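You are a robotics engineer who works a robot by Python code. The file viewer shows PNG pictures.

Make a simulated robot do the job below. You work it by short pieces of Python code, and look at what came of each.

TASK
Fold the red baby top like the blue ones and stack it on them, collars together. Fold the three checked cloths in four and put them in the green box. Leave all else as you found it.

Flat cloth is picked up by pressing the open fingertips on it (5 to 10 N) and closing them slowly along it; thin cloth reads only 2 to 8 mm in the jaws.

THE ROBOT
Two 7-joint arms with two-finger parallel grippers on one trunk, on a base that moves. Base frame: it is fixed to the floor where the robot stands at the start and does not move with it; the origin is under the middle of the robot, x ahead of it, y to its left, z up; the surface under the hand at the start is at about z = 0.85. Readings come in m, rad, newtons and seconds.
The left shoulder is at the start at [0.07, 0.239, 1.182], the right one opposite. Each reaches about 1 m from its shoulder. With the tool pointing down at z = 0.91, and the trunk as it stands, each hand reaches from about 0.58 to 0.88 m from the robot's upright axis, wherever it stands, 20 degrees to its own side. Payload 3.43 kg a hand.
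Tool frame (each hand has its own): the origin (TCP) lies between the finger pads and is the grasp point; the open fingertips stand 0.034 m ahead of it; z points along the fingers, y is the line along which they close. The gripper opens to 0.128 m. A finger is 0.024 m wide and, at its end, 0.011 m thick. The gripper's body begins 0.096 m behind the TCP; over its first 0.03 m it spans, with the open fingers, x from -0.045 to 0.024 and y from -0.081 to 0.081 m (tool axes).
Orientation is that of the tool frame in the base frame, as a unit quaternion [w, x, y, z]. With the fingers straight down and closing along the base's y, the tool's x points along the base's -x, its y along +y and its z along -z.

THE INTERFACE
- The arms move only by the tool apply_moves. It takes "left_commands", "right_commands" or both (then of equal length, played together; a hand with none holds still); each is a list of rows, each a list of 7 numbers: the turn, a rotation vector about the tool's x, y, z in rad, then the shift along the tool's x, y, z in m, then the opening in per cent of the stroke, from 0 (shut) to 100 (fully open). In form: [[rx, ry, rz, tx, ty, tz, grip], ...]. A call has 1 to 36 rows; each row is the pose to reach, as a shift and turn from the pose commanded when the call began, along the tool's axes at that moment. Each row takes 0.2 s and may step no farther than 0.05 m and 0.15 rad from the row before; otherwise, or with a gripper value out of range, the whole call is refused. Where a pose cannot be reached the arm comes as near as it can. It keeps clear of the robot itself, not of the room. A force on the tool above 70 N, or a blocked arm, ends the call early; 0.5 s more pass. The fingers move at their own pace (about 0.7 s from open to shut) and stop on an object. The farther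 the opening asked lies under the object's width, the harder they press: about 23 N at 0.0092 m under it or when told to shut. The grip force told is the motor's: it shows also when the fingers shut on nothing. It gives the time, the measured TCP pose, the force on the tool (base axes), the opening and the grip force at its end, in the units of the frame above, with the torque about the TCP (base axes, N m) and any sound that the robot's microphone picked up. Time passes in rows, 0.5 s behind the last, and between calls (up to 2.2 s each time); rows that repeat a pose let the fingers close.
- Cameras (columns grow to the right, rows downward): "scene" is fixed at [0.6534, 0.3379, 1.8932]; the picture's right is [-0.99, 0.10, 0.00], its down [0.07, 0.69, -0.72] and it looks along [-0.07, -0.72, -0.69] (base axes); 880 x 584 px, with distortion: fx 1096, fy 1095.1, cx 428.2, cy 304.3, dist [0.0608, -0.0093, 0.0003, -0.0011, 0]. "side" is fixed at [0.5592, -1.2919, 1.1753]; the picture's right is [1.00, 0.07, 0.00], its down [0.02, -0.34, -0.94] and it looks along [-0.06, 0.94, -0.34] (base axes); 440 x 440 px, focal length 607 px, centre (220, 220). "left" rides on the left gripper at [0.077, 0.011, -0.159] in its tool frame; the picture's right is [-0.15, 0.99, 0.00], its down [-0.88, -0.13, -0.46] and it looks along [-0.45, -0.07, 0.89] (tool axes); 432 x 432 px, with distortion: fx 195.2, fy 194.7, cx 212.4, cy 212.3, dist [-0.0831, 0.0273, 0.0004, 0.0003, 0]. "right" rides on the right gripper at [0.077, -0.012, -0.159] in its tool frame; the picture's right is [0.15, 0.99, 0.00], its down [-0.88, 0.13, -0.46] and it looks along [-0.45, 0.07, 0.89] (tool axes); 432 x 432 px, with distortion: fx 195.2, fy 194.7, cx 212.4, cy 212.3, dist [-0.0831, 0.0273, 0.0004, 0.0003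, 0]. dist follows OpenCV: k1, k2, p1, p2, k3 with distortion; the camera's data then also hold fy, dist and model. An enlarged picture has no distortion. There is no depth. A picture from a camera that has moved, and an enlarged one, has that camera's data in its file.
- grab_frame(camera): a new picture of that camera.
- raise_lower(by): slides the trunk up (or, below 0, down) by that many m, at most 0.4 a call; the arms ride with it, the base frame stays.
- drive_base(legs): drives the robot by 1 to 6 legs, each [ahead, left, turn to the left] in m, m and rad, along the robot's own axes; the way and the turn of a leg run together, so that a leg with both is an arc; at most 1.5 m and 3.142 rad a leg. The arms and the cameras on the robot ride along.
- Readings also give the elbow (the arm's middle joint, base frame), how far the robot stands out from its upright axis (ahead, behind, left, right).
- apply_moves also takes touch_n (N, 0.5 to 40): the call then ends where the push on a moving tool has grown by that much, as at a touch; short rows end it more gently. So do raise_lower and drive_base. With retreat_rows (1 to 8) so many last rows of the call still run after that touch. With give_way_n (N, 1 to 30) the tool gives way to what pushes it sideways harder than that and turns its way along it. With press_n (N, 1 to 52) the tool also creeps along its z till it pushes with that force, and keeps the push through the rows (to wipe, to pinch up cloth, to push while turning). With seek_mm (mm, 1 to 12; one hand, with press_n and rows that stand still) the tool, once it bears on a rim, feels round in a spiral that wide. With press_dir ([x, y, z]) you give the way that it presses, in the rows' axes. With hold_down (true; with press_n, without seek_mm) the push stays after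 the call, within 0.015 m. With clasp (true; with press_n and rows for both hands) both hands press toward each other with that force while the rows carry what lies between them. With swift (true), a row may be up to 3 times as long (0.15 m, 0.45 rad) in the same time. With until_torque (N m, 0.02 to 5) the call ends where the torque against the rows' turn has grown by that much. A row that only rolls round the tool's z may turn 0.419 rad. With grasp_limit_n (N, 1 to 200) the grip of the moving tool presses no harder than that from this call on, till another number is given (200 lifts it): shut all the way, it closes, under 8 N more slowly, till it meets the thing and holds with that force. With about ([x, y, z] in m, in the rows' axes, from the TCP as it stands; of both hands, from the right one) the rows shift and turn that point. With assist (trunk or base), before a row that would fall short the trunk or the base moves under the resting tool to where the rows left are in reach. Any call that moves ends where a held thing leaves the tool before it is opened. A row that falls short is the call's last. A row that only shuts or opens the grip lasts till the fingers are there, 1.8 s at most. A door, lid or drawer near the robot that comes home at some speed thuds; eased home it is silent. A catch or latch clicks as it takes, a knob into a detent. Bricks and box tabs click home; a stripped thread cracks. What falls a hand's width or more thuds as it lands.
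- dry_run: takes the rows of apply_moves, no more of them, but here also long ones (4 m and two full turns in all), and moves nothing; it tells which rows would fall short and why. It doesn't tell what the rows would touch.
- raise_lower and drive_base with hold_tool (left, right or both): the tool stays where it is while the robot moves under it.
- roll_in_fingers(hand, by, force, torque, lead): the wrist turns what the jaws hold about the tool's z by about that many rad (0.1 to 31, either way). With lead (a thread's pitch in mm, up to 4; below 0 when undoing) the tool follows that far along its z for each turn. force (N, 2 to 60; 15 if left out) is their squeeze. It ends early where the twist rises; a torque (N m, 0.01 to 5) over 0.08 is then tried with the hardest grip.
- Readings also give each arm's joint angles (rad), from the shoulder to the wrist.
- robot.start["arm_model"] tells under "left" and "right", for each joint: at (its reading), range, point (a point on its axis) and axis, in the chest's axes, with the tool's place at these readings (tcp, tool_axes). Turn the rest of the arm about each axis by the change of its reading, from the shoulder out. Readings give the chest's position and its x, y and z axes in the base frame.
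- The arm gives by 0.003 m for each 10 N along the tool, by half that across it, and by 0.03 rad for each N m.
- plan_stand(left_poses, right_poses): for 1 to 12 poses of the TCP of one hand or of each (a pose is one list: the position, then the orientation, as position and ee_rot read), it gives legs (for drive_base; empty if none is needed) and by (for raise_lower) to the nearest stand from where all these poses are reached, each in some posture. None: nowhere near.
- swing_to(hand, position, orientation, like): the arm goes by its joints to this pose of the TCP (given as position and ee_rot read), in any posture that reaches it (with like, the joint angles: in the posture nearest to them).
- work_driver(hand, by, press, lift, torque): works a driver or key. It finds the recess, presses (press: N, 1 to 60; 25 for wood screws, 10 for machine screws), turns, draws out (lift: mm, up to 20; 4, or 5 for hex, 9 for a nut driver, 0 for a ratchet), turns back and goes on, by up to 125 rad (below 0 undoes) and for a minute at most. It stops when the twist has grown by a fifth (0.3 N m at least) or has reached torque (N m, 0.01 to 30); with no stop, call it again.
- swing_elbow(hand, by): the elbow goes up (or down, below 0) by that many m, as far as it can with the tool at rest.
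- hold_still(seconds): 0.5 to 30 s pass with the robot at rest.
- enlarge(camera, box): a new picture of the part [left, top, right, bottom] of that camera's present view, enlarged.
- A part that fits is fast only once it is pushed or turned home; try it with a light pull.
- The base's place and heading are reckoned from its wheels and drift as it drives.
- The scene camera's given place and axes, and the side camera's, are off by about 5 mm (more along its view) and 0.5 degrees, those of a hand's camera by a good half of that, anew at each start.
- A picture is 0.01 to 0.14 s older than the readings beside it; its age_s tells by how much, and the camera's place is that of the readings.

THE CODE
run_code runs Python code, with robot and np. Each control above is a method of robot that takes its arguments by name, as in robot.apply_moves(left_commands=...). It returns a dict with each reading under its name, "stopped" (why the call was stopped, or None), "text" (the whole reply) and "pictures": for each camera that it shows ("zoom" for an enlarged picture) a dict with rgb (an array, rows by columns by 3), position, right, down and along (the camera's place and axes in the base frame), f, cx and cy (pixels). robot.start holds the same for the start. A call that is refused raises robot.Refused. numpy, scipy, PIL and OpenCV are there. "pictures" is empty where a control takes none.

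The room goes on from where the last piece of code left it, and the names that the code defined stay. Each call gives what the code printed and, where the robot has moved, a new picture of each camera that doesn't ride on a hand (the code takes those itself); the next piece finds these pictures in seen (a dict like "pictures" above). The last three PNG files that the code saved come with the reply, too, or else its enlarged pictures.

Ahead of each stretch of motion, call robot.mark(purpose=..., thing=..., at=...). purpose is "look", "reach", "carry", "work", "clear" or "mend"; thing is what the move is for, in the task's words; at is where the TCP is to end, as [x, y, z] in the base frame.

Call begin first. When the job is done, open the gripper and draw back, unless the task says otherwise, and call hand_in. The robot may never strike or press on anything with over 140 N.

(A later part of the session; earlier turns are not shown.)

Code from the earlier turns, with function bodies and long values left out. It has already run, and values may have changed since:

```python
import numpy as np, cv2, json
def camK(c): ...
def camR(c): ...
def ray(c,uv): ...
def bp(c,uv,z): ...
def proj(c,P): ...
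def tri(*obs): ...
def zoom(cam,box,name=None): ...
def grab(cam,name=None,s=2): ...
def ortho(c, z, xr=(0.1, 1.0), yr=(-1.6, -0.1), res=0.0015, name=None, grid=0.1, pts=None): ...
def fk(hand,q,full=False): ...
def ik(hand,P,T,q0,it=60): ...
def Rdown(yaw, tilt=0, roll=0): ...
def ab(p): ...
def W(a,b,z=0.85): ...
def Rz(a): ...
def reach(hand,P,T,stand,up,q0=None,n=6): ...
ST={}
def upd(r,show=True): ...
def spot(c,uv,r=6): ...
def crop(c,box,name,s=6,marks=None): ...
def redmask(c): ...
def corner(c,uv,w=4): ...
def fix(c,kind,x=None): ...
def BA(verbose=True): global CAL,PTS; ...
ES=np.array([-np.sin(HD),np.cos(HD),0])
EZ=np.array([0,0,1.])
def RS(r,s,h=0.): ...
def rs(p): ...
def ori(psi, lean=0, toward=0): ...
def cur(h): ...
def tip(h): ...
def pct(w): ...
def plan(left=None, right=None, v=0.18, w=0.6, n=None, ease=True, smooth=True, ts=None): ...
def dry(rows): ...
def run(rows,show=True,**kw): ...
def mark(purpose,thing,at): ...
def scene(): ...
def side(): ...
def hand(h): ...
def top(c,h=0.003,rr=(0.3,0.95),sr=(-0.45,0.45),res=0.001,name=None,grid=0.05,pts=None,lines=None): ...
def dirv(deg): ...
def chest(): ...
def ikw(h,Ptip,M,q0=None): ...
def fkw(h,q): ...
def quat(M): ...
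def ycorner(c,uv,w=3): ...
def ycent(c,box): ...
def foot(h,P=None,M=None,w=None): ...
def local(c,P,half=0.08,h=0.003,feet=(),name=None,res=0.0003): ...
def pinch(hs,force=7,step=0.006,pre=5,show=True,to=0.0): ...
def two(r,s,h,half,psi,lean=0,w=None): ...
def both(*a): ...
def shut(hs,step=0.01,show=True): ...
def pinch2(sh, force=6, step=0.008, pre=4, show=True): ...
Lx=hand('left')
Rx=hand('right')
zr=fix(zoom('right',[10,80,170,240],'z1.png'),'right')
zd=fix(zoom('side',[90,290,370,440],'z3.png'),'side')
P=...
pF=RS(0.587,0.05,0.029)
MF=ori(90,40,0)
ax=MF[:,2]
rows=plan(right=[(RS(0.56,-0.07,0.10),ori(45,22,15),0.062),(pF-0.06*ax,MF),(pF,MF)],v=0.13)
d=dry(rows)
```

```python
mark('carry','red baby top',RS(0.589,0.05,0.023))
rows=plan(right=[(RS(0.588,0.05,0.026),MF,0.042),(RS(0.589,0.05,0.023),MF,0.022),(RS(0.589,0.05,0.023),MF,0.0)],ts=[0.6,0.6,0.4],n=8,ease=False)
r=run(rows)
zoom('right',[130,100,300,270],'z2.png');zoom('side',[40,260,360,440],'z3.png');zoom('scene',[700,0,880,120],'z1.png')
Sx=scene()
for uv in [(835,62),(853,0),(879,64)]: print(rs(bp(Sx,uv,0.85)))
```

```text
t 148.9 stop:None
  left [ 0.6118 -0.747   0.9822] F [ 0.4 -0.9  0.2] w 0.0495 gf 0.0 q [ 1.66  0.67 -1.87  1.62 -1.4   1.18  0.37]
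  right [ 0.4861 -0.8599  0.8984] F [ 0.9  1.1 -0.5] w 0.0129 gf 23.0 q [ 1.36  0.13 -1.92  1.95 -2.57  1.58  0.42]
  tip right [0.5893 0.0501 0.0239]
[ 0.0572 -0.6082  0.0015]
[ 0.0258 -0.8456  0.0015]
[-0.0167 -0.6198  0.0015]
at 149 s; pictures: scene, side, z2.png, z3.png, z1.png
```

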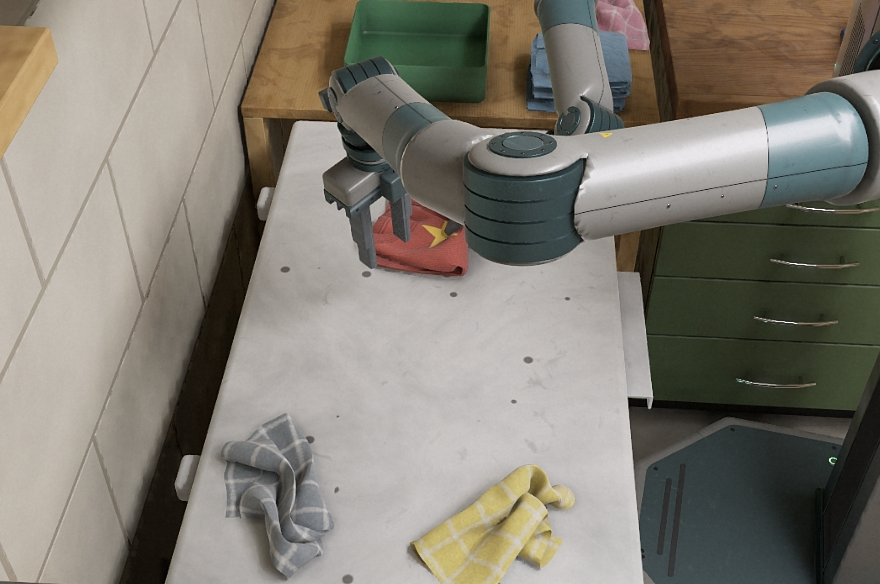

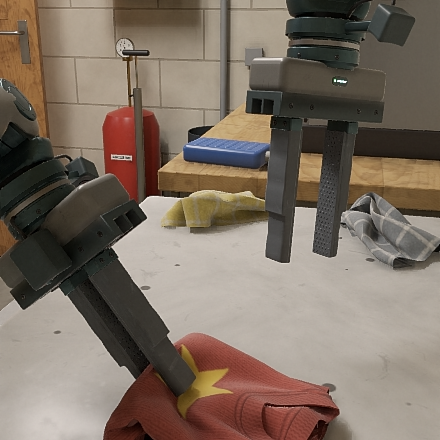

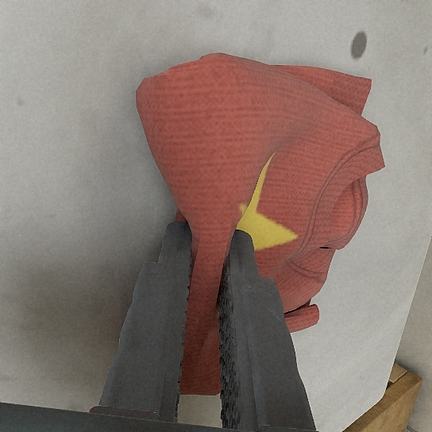

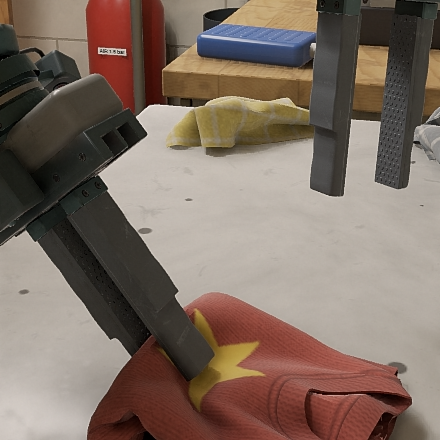

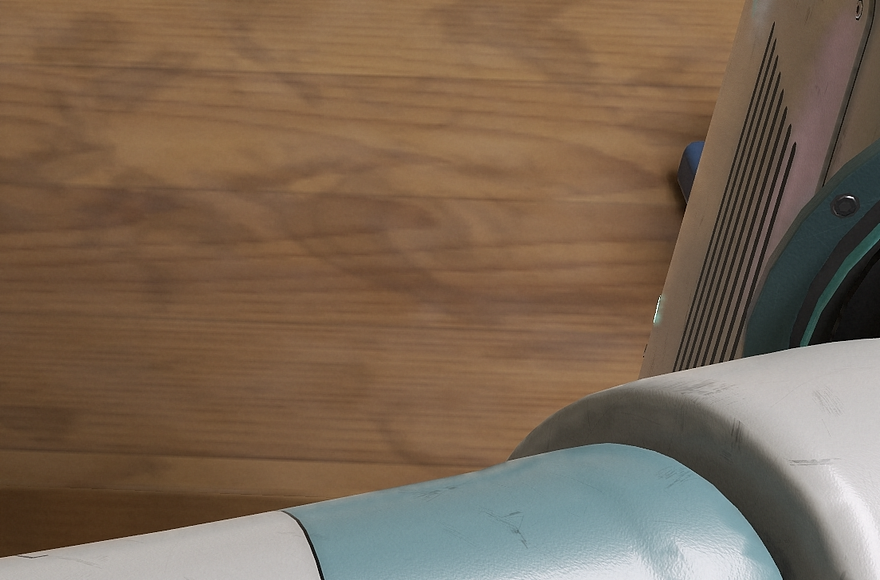

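```python
rows=plan(right=[(RS(0.605,0.05,0.09),MF),(RS(0.615,0.02,0.20),MF),(RS(0.585,-0.2,0.25),ori(96,40,6)),(RS(0.555,-0.398,0.25),ori(100,40,10))],v=0.14)
d=dry(rows)
if 'every row' in d['text']:
    mark('carry','red baby top',RS(0.555,-0.398,0.25)); r=run(rows); print(rs(ST['right_elbow']))
grab('right','r.png');grab('left','l.png');zoom('scene',[440,0,680,160],'z1.png');
```

```text
rows 24 | every row is in reach
t 155.1 stop:None
  left [ 0.6111 -0.7489  0.9825] F [-0.2 -0.7 -0.1] w 0.0495 gf 0.1 q [ 1.66  0.67 -1.87  1.62 -1.4   1.19  0.36]
  right [ 0.3025 -1.2754  1.1233] F [ 1.4  1.  -2.7] w 0.0129 gf 22.9 q [ 1.75  1.49 -1.66  2.36 -1.98  1.1  -0.76]
  tip right [ 0.5535 -0.3992  0.2488]
[ 0.1381 -0.6649  0.4375]
at 156 s; pictures: scene, side, r.png, l.png, z1.png
```

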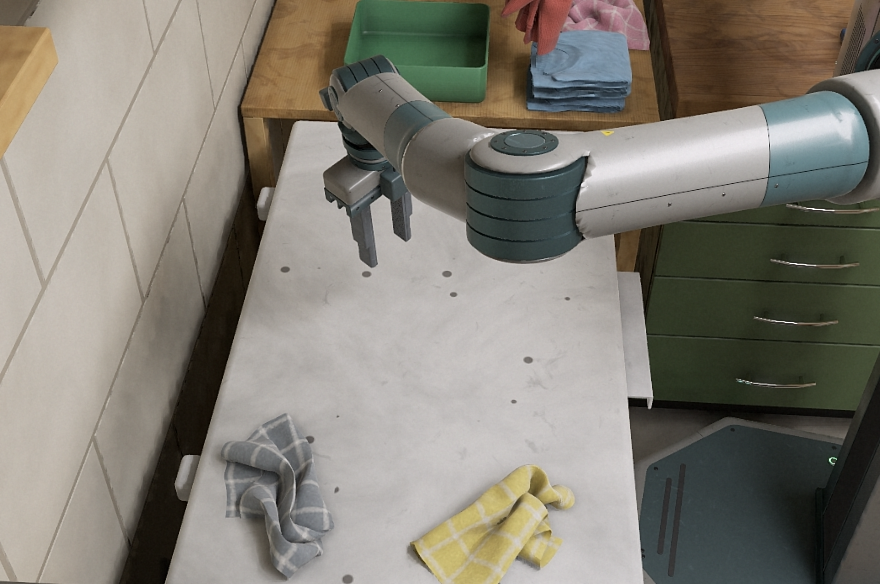

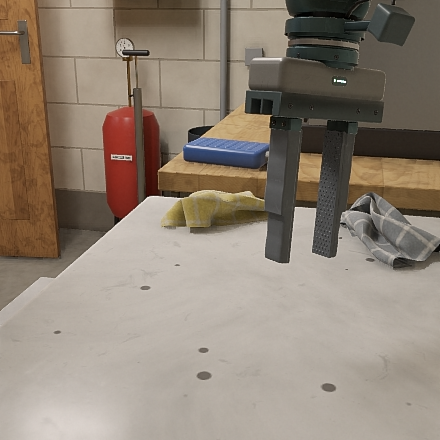

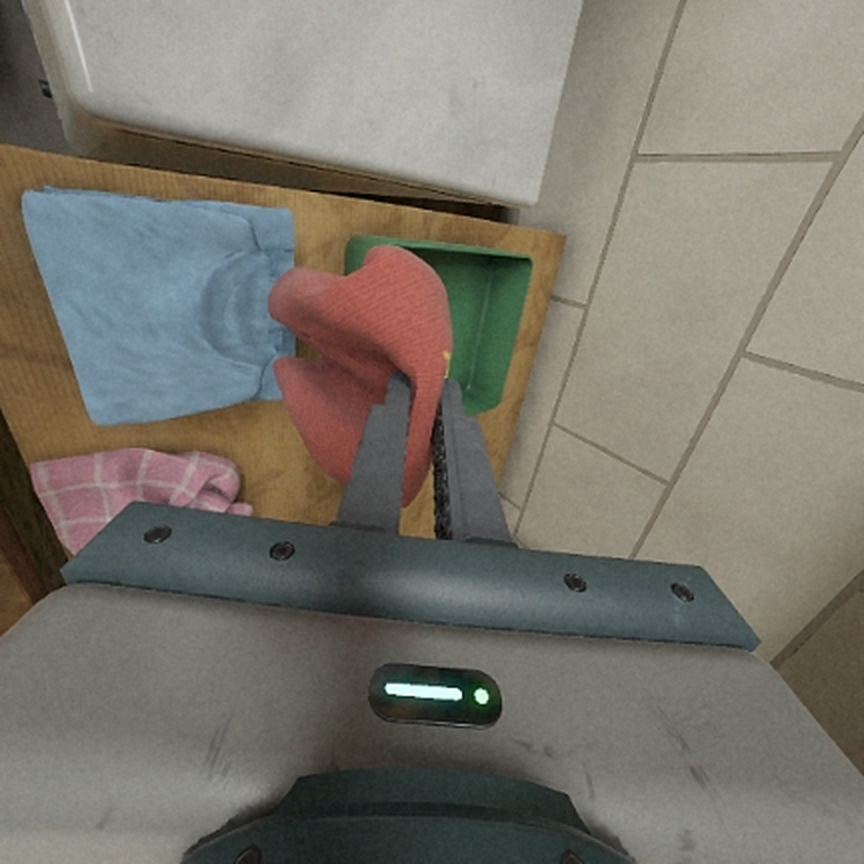

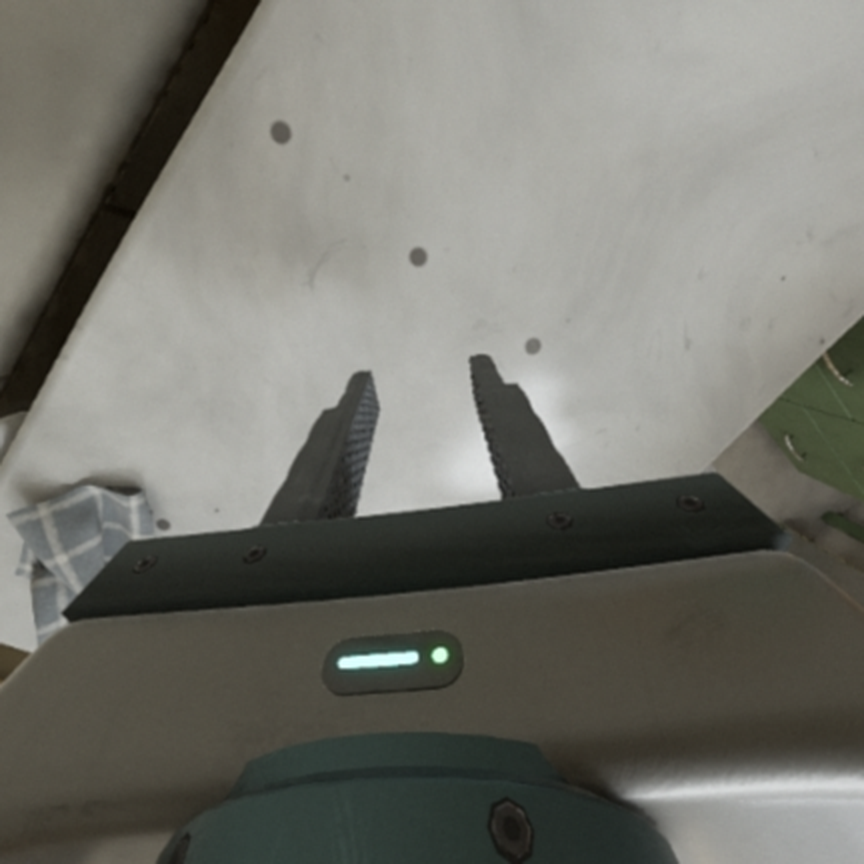

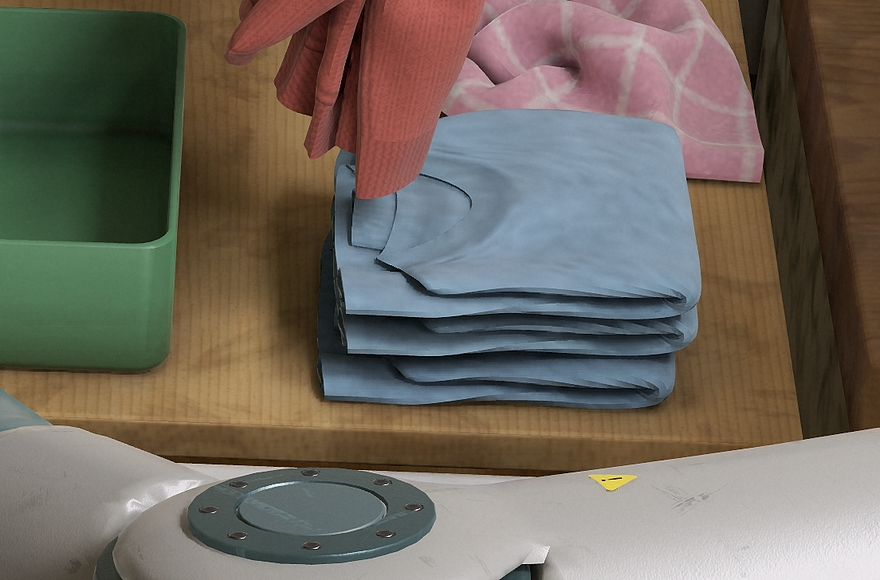

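```python
zs=fix(zoom('scene',[440,0,680,160]),'scene');zr=fix(zoom('right',[110,100,250,240],'z2.png'),'right');Rx=hand('right')
top(Rx,0.056,rr=(0.33,0.75),sr=(-0.6,-0.25),res=0.0006,name='b.png')
for uv in [(357,197),(420,178),(310,157),(277,92),(230,60)]:
    r_=ray(zs,uv)[0];p=zs['position']
    print(uv,[rs(p+r_*((s-rs(p)[1])/(r_@ES))).round(3).tolist() for s in (-0.33,-0.36,-0.40,-0.44)])
```

```text
(357, 197) [[0.546, -0.33, 0.105], [0.551, -0.36, 0.087], [0.557, -0.4, 0.063], [0.563, -0.44, 0.039]]
(420, 178) [[0.519, -0.33, 0.119], [0.523, -0.36, 0.101], [0.528, -0.4, 0.077], [0.533, -0.44, 0.054]]
(310, 157) [[0.568, -0.33, 0.122], [0.573, -0.36, 0.104], [0.58, -0.4, 0.08], [0.587, -0.44, 0.057]]
(277, 92) [[0.585, -0.33, 0.151], [0.59, -0.36, 0.134], [0.597, -0.4, 0.111], [0.604, -0.44, 0.089]]
(230, 60) [[0.607, -0.33, 0.164], [0.613, -0.36, 0.147], [0.62, -0.4, 0.125], [0.628, -0.44, 0.102]]
at 158 s; pictures: z2.png, b.png
```

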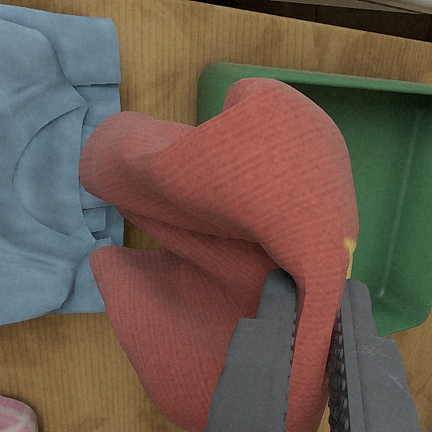

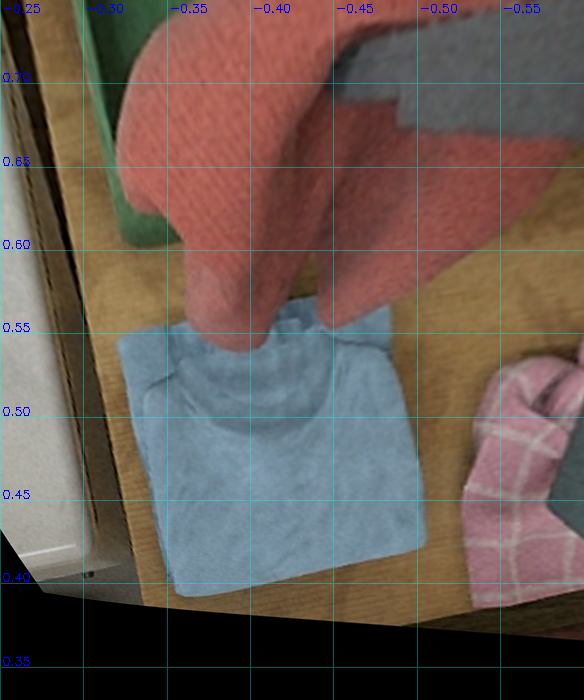

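```python
rows=plan(right=[(RS(0.58,-0.398,0.24),ori(100,-14,10))],w=0.5)
d=dry(rows)
if 'every row' in d['text']:
    mark('carry','red baby top',RS(0.58,-0.398,0.24)); r=run(rows)
grab('right','r.png');zoom('scene',[440,0,680,160],'z1.png');
```

```text
rows 11 | every row is in reach
t 160.8 stop:None
  left [ 0.6112 -0.7485  0.9827] F [ 0.3 -0.9 -0.1] w 0.0495 gf 0.1 q [ 1.66  0.67 -1.87  1.62 -1.4   1.19  0.37]
  right [ 0.3581 -1.2863  1.1218] F [-1.5  0.  -0.2] w 0.0125 gf 22.2 q [ 1.83  0.91 -1.76  1.57 -1.31  1.8  -1.09]
  tip right [ 0.5799 -0.3962  0.2403]
at 162 s; pictures: scene, side, r.png, z1.png
```

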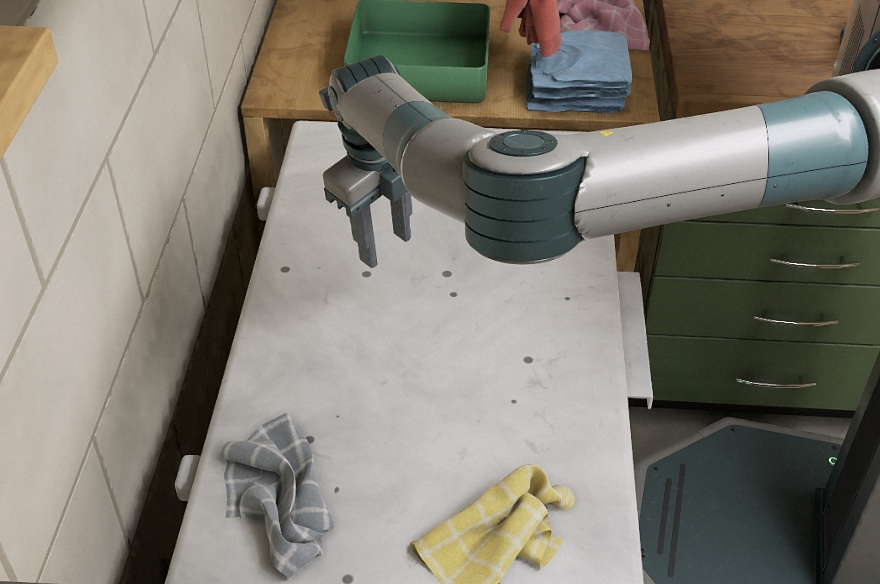

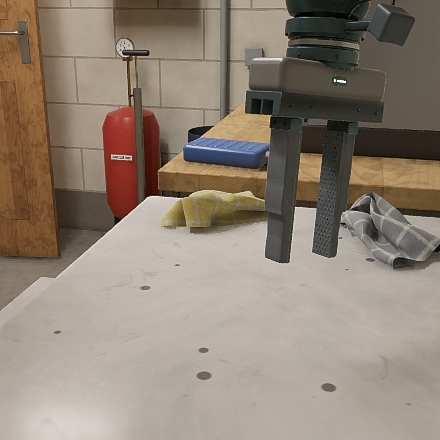

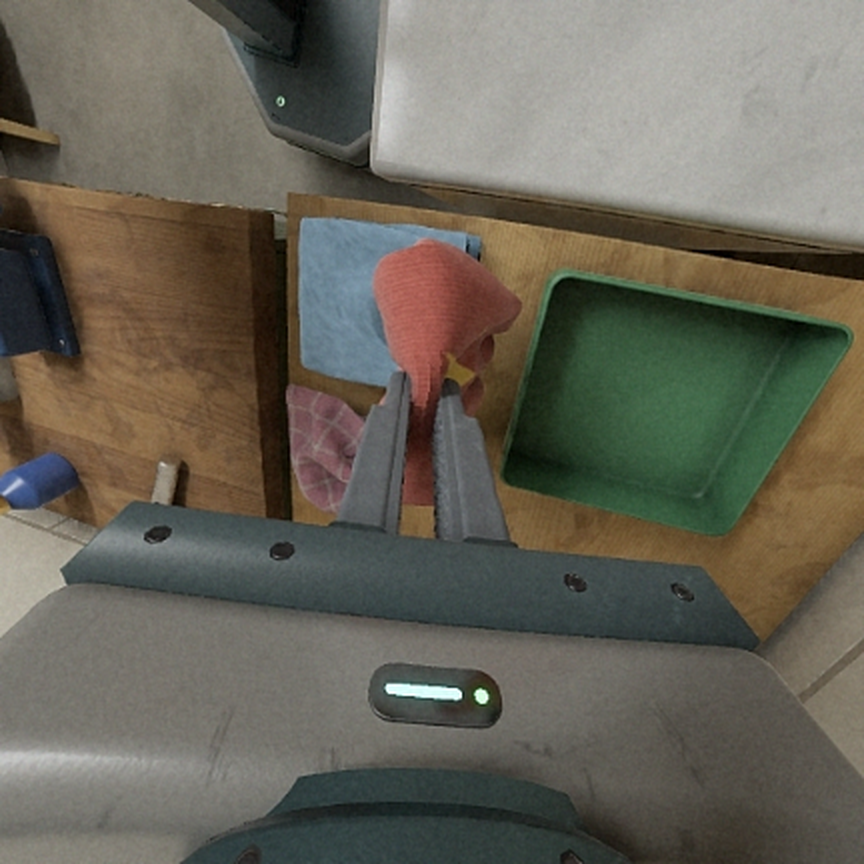

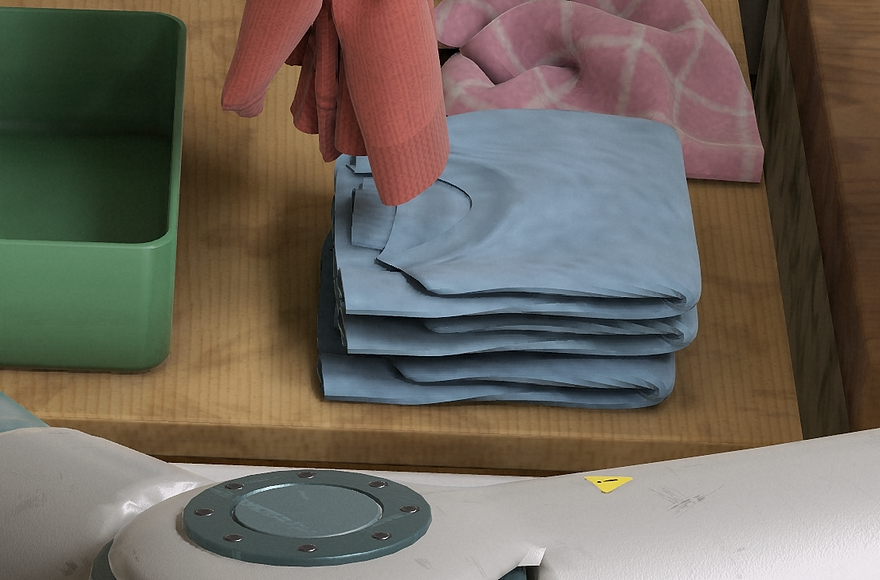

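```python
C0=RS(0.483,-0.416);EF=dirv(10.5);EU=dirv(100.5)
def SF(f,u,h): return C0+f*EF+u*EU+h*EZ
MB=ori(10.5,78,-79.5)
rowsB=plan(left=[(RS(0.55,0.05,0.17),ori(-8,40,-85),0.02),(SF(0.0,0.16,0.195),ori(6,70,-80),0.0),(SF(0.008,0.06,0.19),MB),(SF(0.008,-0.05,0.185),MB)],v=0.18)
dry(rowsB)
q=ST['left_joint angles']
for P in (SF(0.008,-0.05,0.185),SF(0.055,-0.05,0.135),SF(0.058,-0.05,0.11),SF(0.1,-0.05,0.12)):
    q,e=ikw('left',P,MB,q);print(q.round(2),round(e,4),'elbow',rs(fkw('left',q)[2][3]),'wrist',rs(fkw('left',q)[2][5]))
q=ST['right_joint angles']
for ln in (20,32):
    q,e=ikw('right',SF(-0.046,0,0.082),ori(100.5,ln,10.5),q);print(q.round(2),round(e,4),'elbow',rs(fkw('right',q)[2][3]))
Rx=hand('right')
print('box rim',[rs(tri((Rx,np.array(a)/2),(scene(),b))[0]).round(3) for a,b in [((556,272),(487,67)),((852,327),(345,63)),((728,533),(361,0)),((503,482),(489,6))]])
```

```text
rows 22 | every row is in reach
[ 0.98 -0.18 -1.41  1.47 -2.58  0.42  1.97] 0.0 elbow [0.4177 0.13   0.2003] wrist [ 0.4518 -0.204   0.2412]
[ 1.04 -0.17 -1.54  1.28 -2.44  0.19  1.91] 0.0 elbow [0.4301 0.1348 0.2181] wrist [ 0.498  -0.1954  0.1912]
[ 1.03 -0.18 -1.58  1.23 -2.43  0.13  1.9 ] 0.0 elbow [0.4261 0.1316 0.2128] wrist [ 0.501  -0.1949  0.1662]
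[ 1.17 -0.19 -1.72  1.12 -2.29 -0.02  1.96] 0.0 elbow [0.4502 0.1266 0.2623] wrist [ 0.5423 -0.1872  0.1762]
[ 1.56  1.55 -1.89  2.38 -2.06  1.08 -0.81] 0.0 elbow [ 0.1096 -0.6674  0.4188]
[ 1.5   1.66 -1.95  2.45 -2.37  0.87 -0.69] 0.0 elbow [ 0.0622 -0.669   0.4179]
box rim [array([ 0.629, -0.322,  0.074]), array([ 0.858, -0.279,  0.07 ]), array([ 0.895, -0.48 ,  0.076]), array([ 0.673, -0.533,  0.067])]
at 163 s; pictures: scene, side
```

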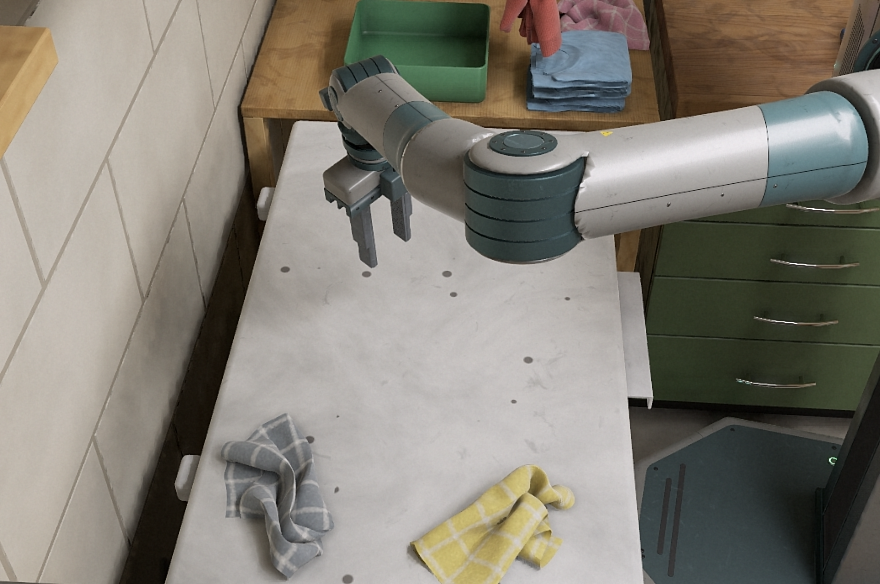

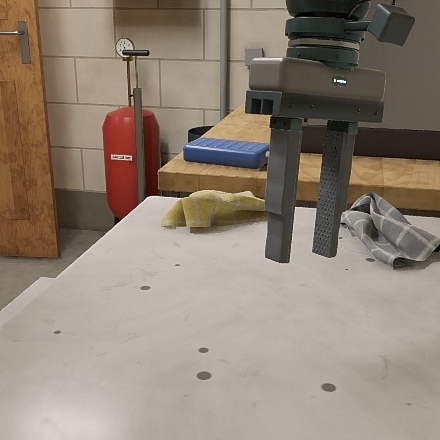

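```python
rows=plan(left=[(RS(0.55,0.05,0.17),ori(-8,40,-85),0.02),(SF(0.0,0.2,0.195),ori(6,70,-80),0.0),(SF(0.005,0.10,0.19),MB)],v=0.18)
d=dry(rows)
if 'every row' in d['text']:
    mark('mend','red baby top',SF(0.005,0.10,0.19)); r=run(rows); print(rs(ST['left_elbow']))
grab('left','l.png');zoom('left',[110,70,330,290],'z1.png');
```

```text
rows 18 | every row is in reach
t 167.3 stop:None
  left [ 0.2784 -1.1416  1.0475] F [-2.7  0.6  5.4] w 0.0000 gf 18.0 q [ 0.86  0.14 -1.32  1.95 -2.6   0.58  1.94]
  right [ 0.3583 -1.2865  1.1214] F [-1.2 -0.3 -0.1] w 0.0125 gf 22.5 q [ 1.82  0.91 -1.75  1.57 -1.31  1.8  -1.09]
  tip left [ 0.4711 -0.3173  0.192 ]
[0.3994 0.2685 0.1575]
at 167 s; pictures: scene, side, l.png, z1.png
```

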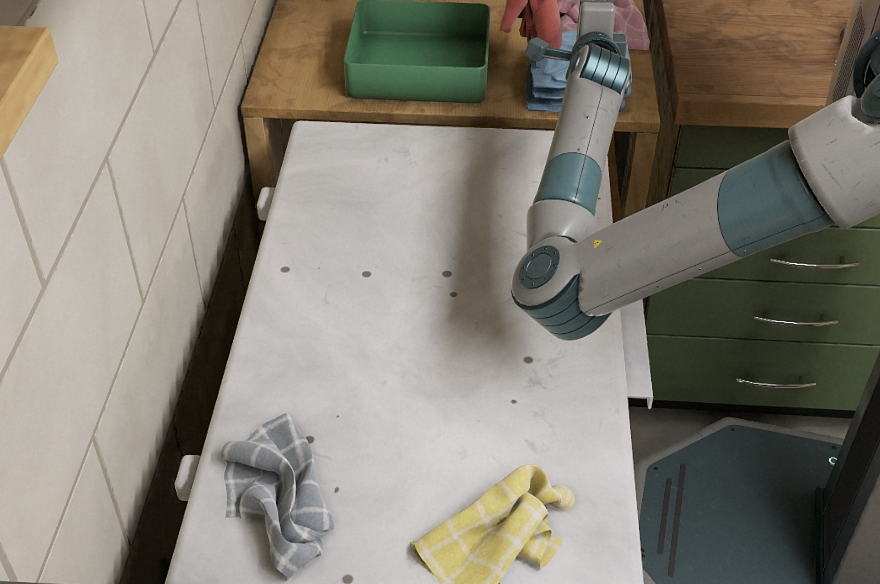

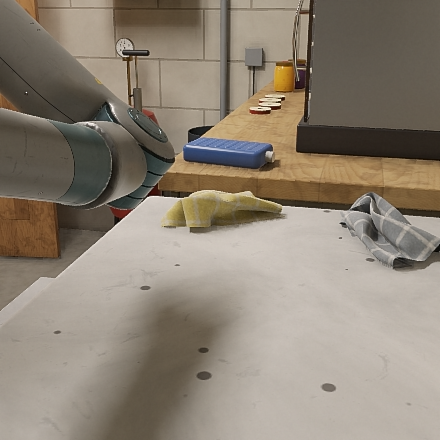

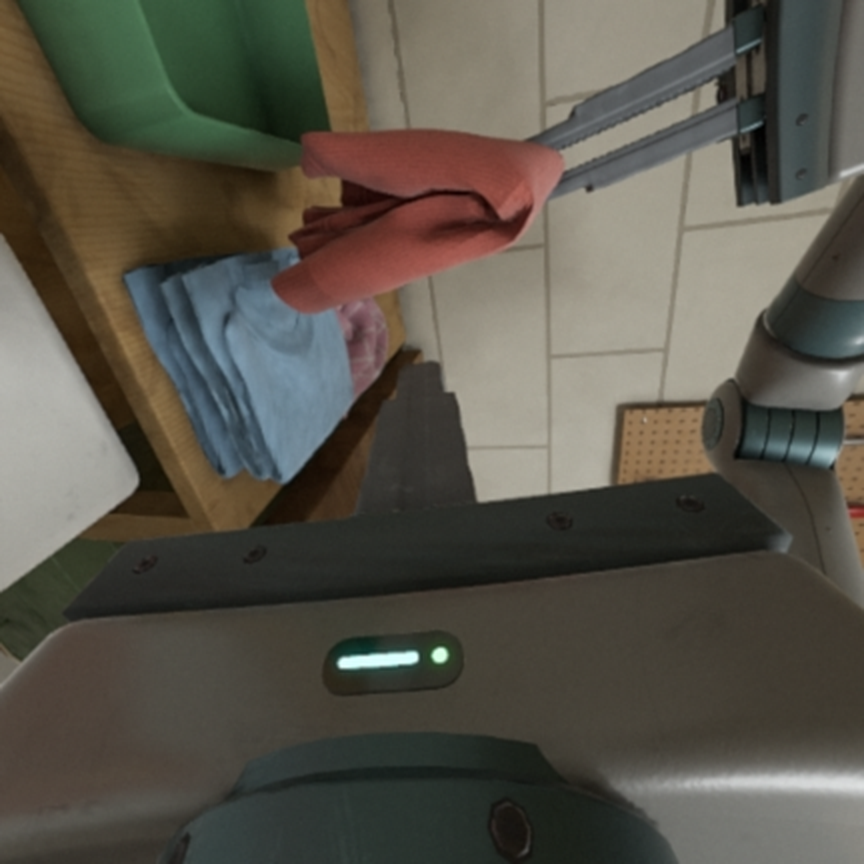

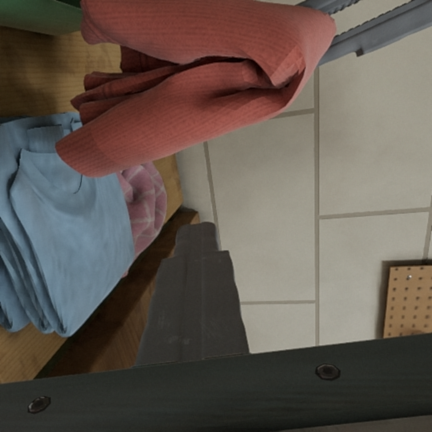

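```python
rows=plan(left=[(SF(0.015,-0.05,0.188),MB),(SF(0.045,-0.05,0.19),),(SF(0.055,-0.05,0.178),),(SF(0.058,-0.05,0.16),)],
          right=[(SF(0.099,0.002,0.24),ori(100.5,-10,10.5)),(SF(0.07,0.001,0.243),ori(100.5,6,10.5)),(SF(0.02,0,0.232),ori(100.5,22,10.5)),(SF(-0.022,0,0.20),ori(100.5,32,10.5))],ts=[1.3,0.8,0.9,0.9])
d=dry(rows)
if 'every row' in d['text']:
    mark('mend','red baby top',SF(0.058,-0.05,0.16)); r=run(rows); print(rs(ST['left_elbow']))
grab('left','l.png');grab('right','r.png');zoom('scene',[440,0,680,160],'z1.png');
```

```text
rows 21 | every row is in reach
t 173.0 stop:None
  left [ 0.3068 -1.2968  1.0159] F [-3.1  0.1  4.6] w 0.0000 gf 18.4 q [ 1.03 -0.16 -1.46  1.34 -2.36  0.27  1.79]
  right [ 0.2116 -1.2665  1.0779] F [ 2.1  0.4 -0.8] w 0.0125 gf 21.6 q [ 1.71  1.66 -1.7   2.48 -1.91  1.15 -0.85]
  tip left [ 0.5492 -0.4544  0.1604]
  tip right [ 0.4608 -0.4212  0.2005]
[0.429  0.139  0.2175]
at 173 s; pictures: scene, side, l.png, r.png, z1.png
```

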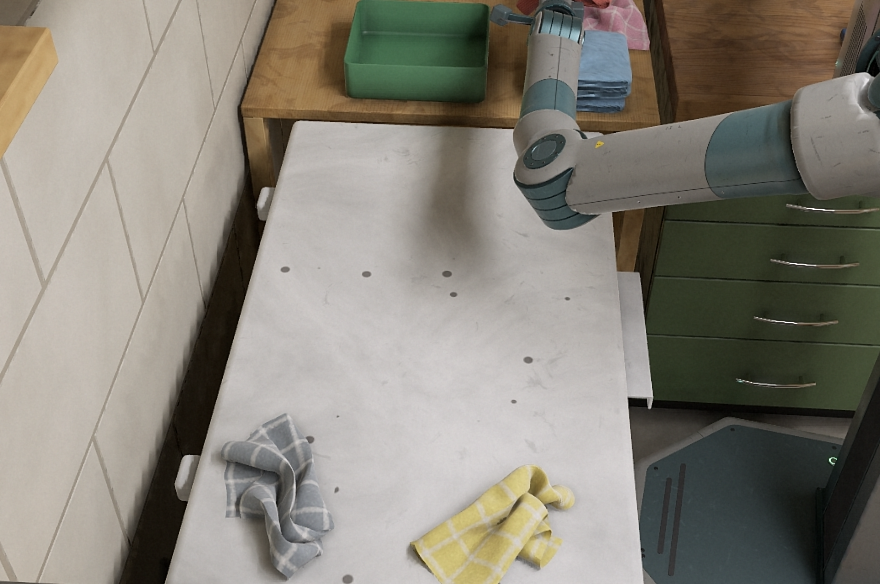

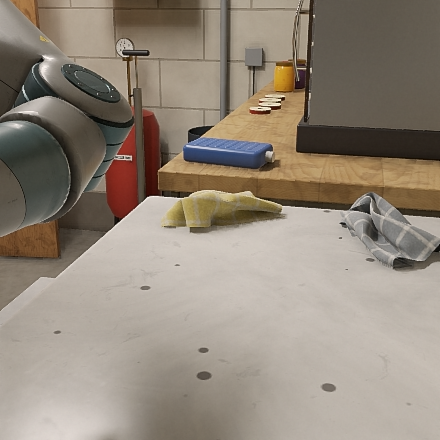

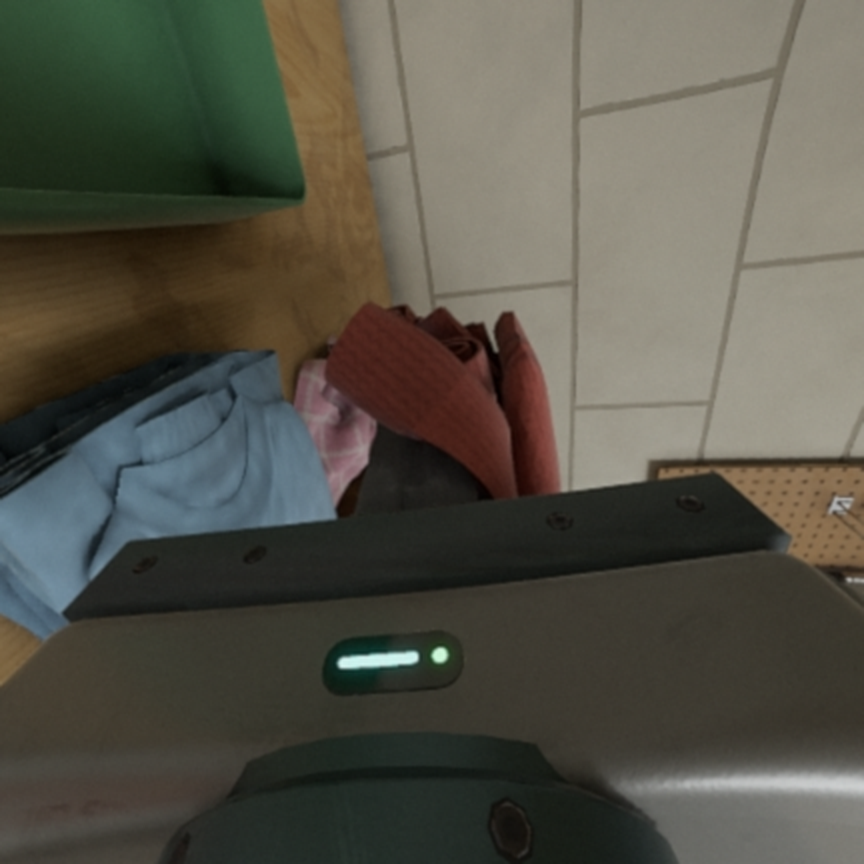

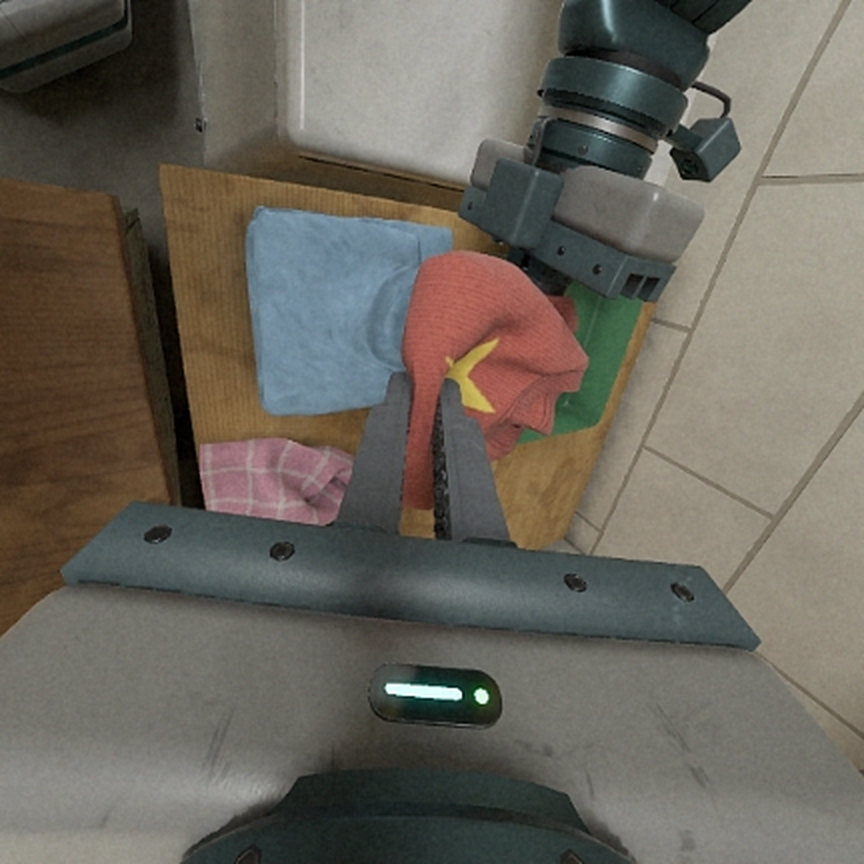

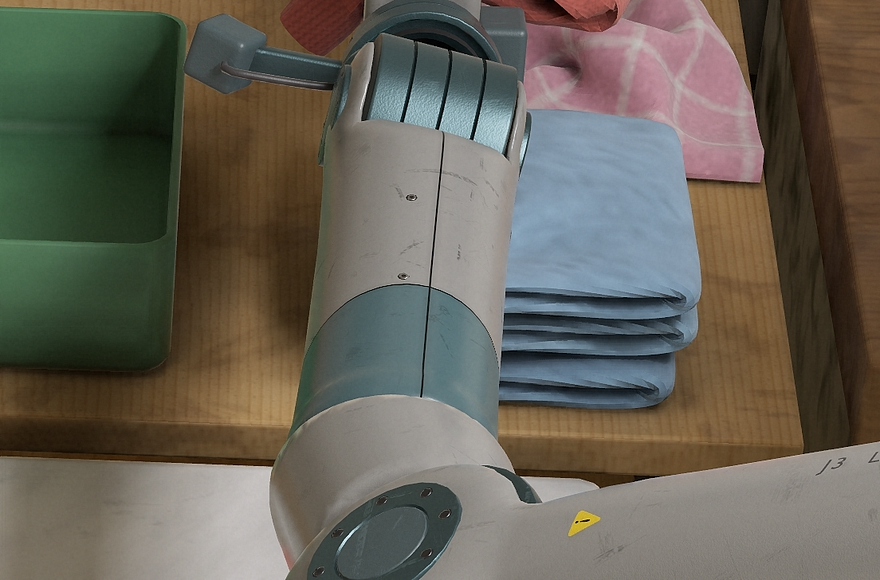

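```python
rows=plan(left=[(SF(0.064,-0.05,0.14),),(SF(0.07,-0.05,0.122),)],
          right=[(SF(-0.042,0,0.14),ori(100.5,31,10.5)),(SF(-0.046,0,0.086),ori(100.5,31,10.5))],v=0.08)
d=dry(rows)
if 'every row' in d['text']:
    mark('carry','red baby top',SF(-0.046,0,0.086)); r=run(rows); print(rs(ST['left_elbow']))
grab('left','l.png');grab('right','r.png');zoom('scene',[480,0,680,130],'z1.png');
```

```text
rows 9 | every row is in reach
t 175.6 stop:None
  left [ 0.3183 -1.2988  0.9774] F [-2.4 -0.7  5.9] w 0.0000 gf 18.1 q [ 1.05 -0.17 -1.57  1.23 -2.31  0.13  1.8 ]
  right [ 0.1891 -1.2616  0.9674] F [-0.2  0.2 11.4] w 0.0125 gf 22.3 q [ 1.58  1.67 -2.    2.47 -2.34  0.9  -0.71]
  tip left [ 0.5607 -0.4524  0.1219]
  tip right [ 0.4382 -0.4241  0.0901]
[0.4312 0.1356 0.2235]
at 177 s; pictures: scene, side, l.png, r.png, z1.png
```

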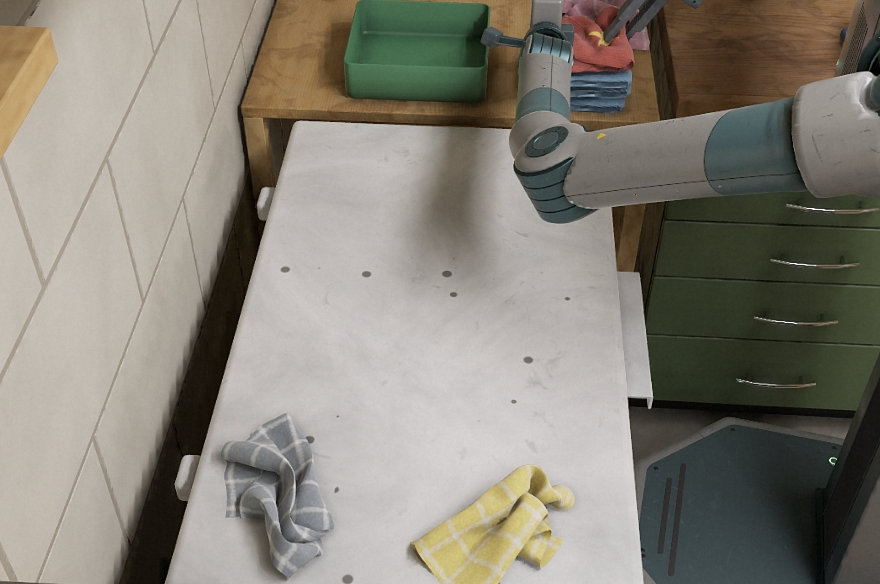

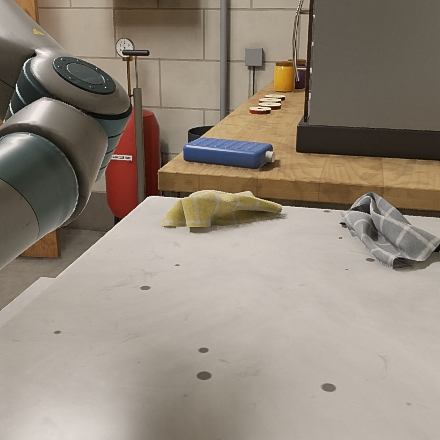

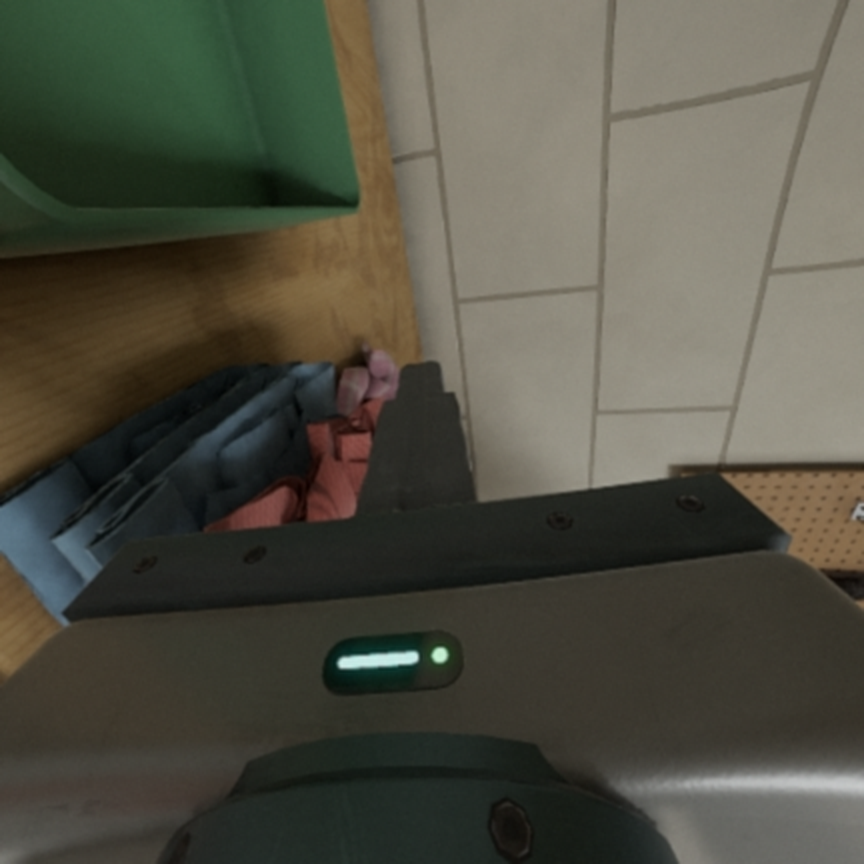

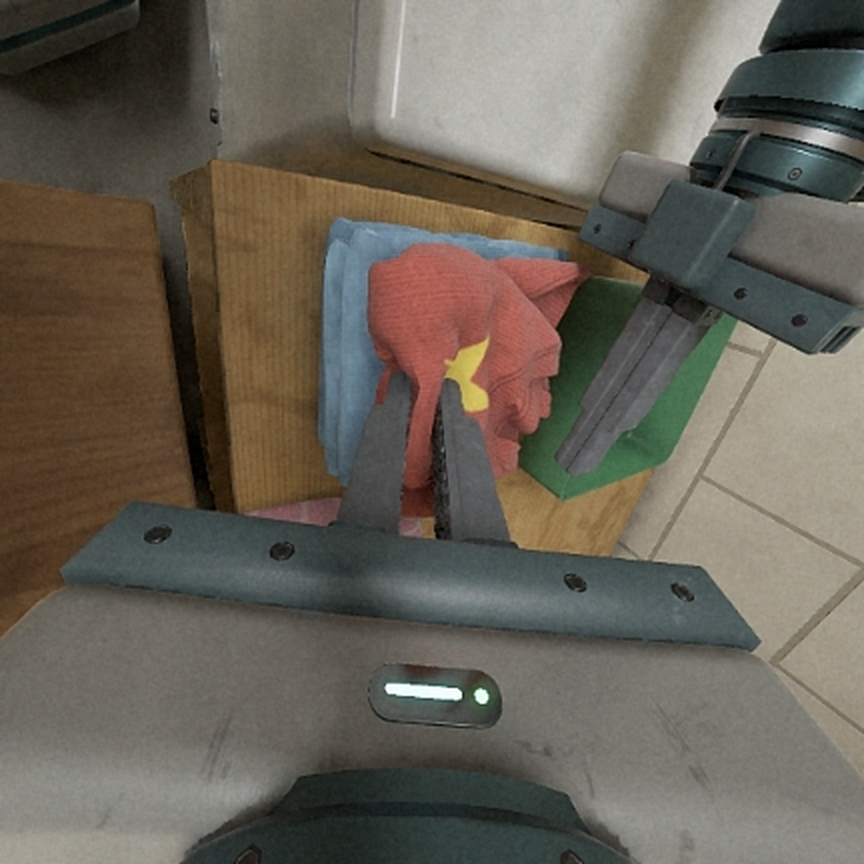

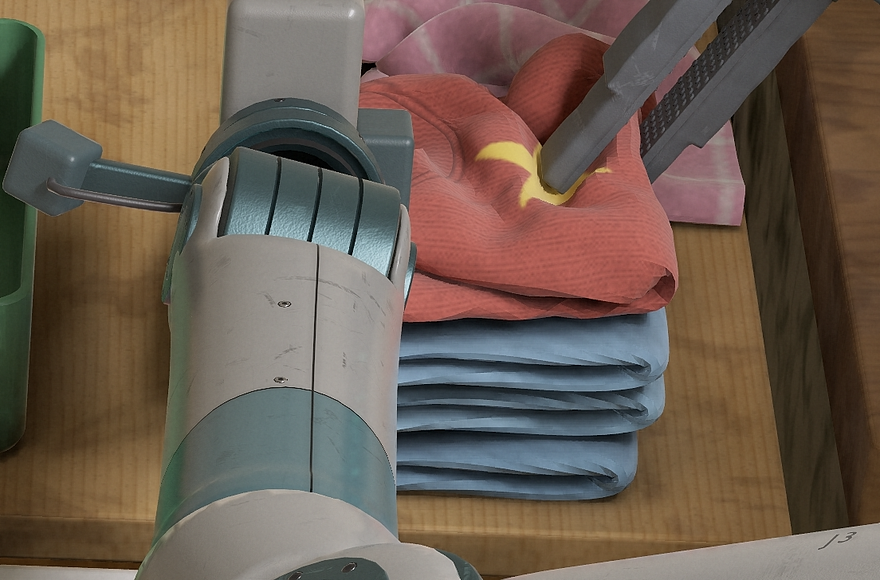

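```python
MR=ori(100.5,31,10.5);ax=MR[:,2];t0=tip('right')
mark('clear','red baby top',SF(-0.07,0,0.19))
rows=plan(left=[(SF(0.07,-0.03,0.13),),(SF(0.07,0.02,0.15),),(SF(0.075,0.10,0.18),ori(10.5,66,-79.5),0.01),(SF(0.08,0.16,0.20),ori(10.5,50,-79.5),0.03)],
          right=[(t0+0.006*EZ,MR,0.02),(t0+0.018*EZ-0.002*EF,ori(100.5,26,10.5),0.042),(SF(-0.06,0,0.15),ori(100.5,16,10.5),0.05),(SF(-0.05,0,0.18),ori(100.5,6,10.5),0.05)],ts=[0.4,0.5,0.6,0.6])
d=dry(rows)
if 'every row' in d['text']: r=run(rows); print(rs(ST['left_elbow']))
grab('left','l.png');grab('right','r.png');zoom('scene',[480,0,680,130],'z1.png');
```

```text
rows 12 | every row is in reach
t 181.3 stop:None
  left [ 0.3596 -1.1005  1.0707] F [-2.9 -0.3  3.3] w 0.0304 gf 0.0 q [ 1.38  0.22 -1.49  1.89 -2.03  0.83  1.94]
  right [ 0.2002 -1.2644  1.058 ] F [ 0.   0.7 -1. ] w 0.0499 gf 0.1 q [ 1.77  1.43 -1.73  2.29 -1.59  1.51 -0.89]
  tip left [ 0.5328 -0.2445  0.2004]
  tip right [ 0.435  -0.426   0.1757]
[0.4865 0.2981 0.3495]
at 181 s; pictures: scene, side, l.png, r.png, z1.png
```

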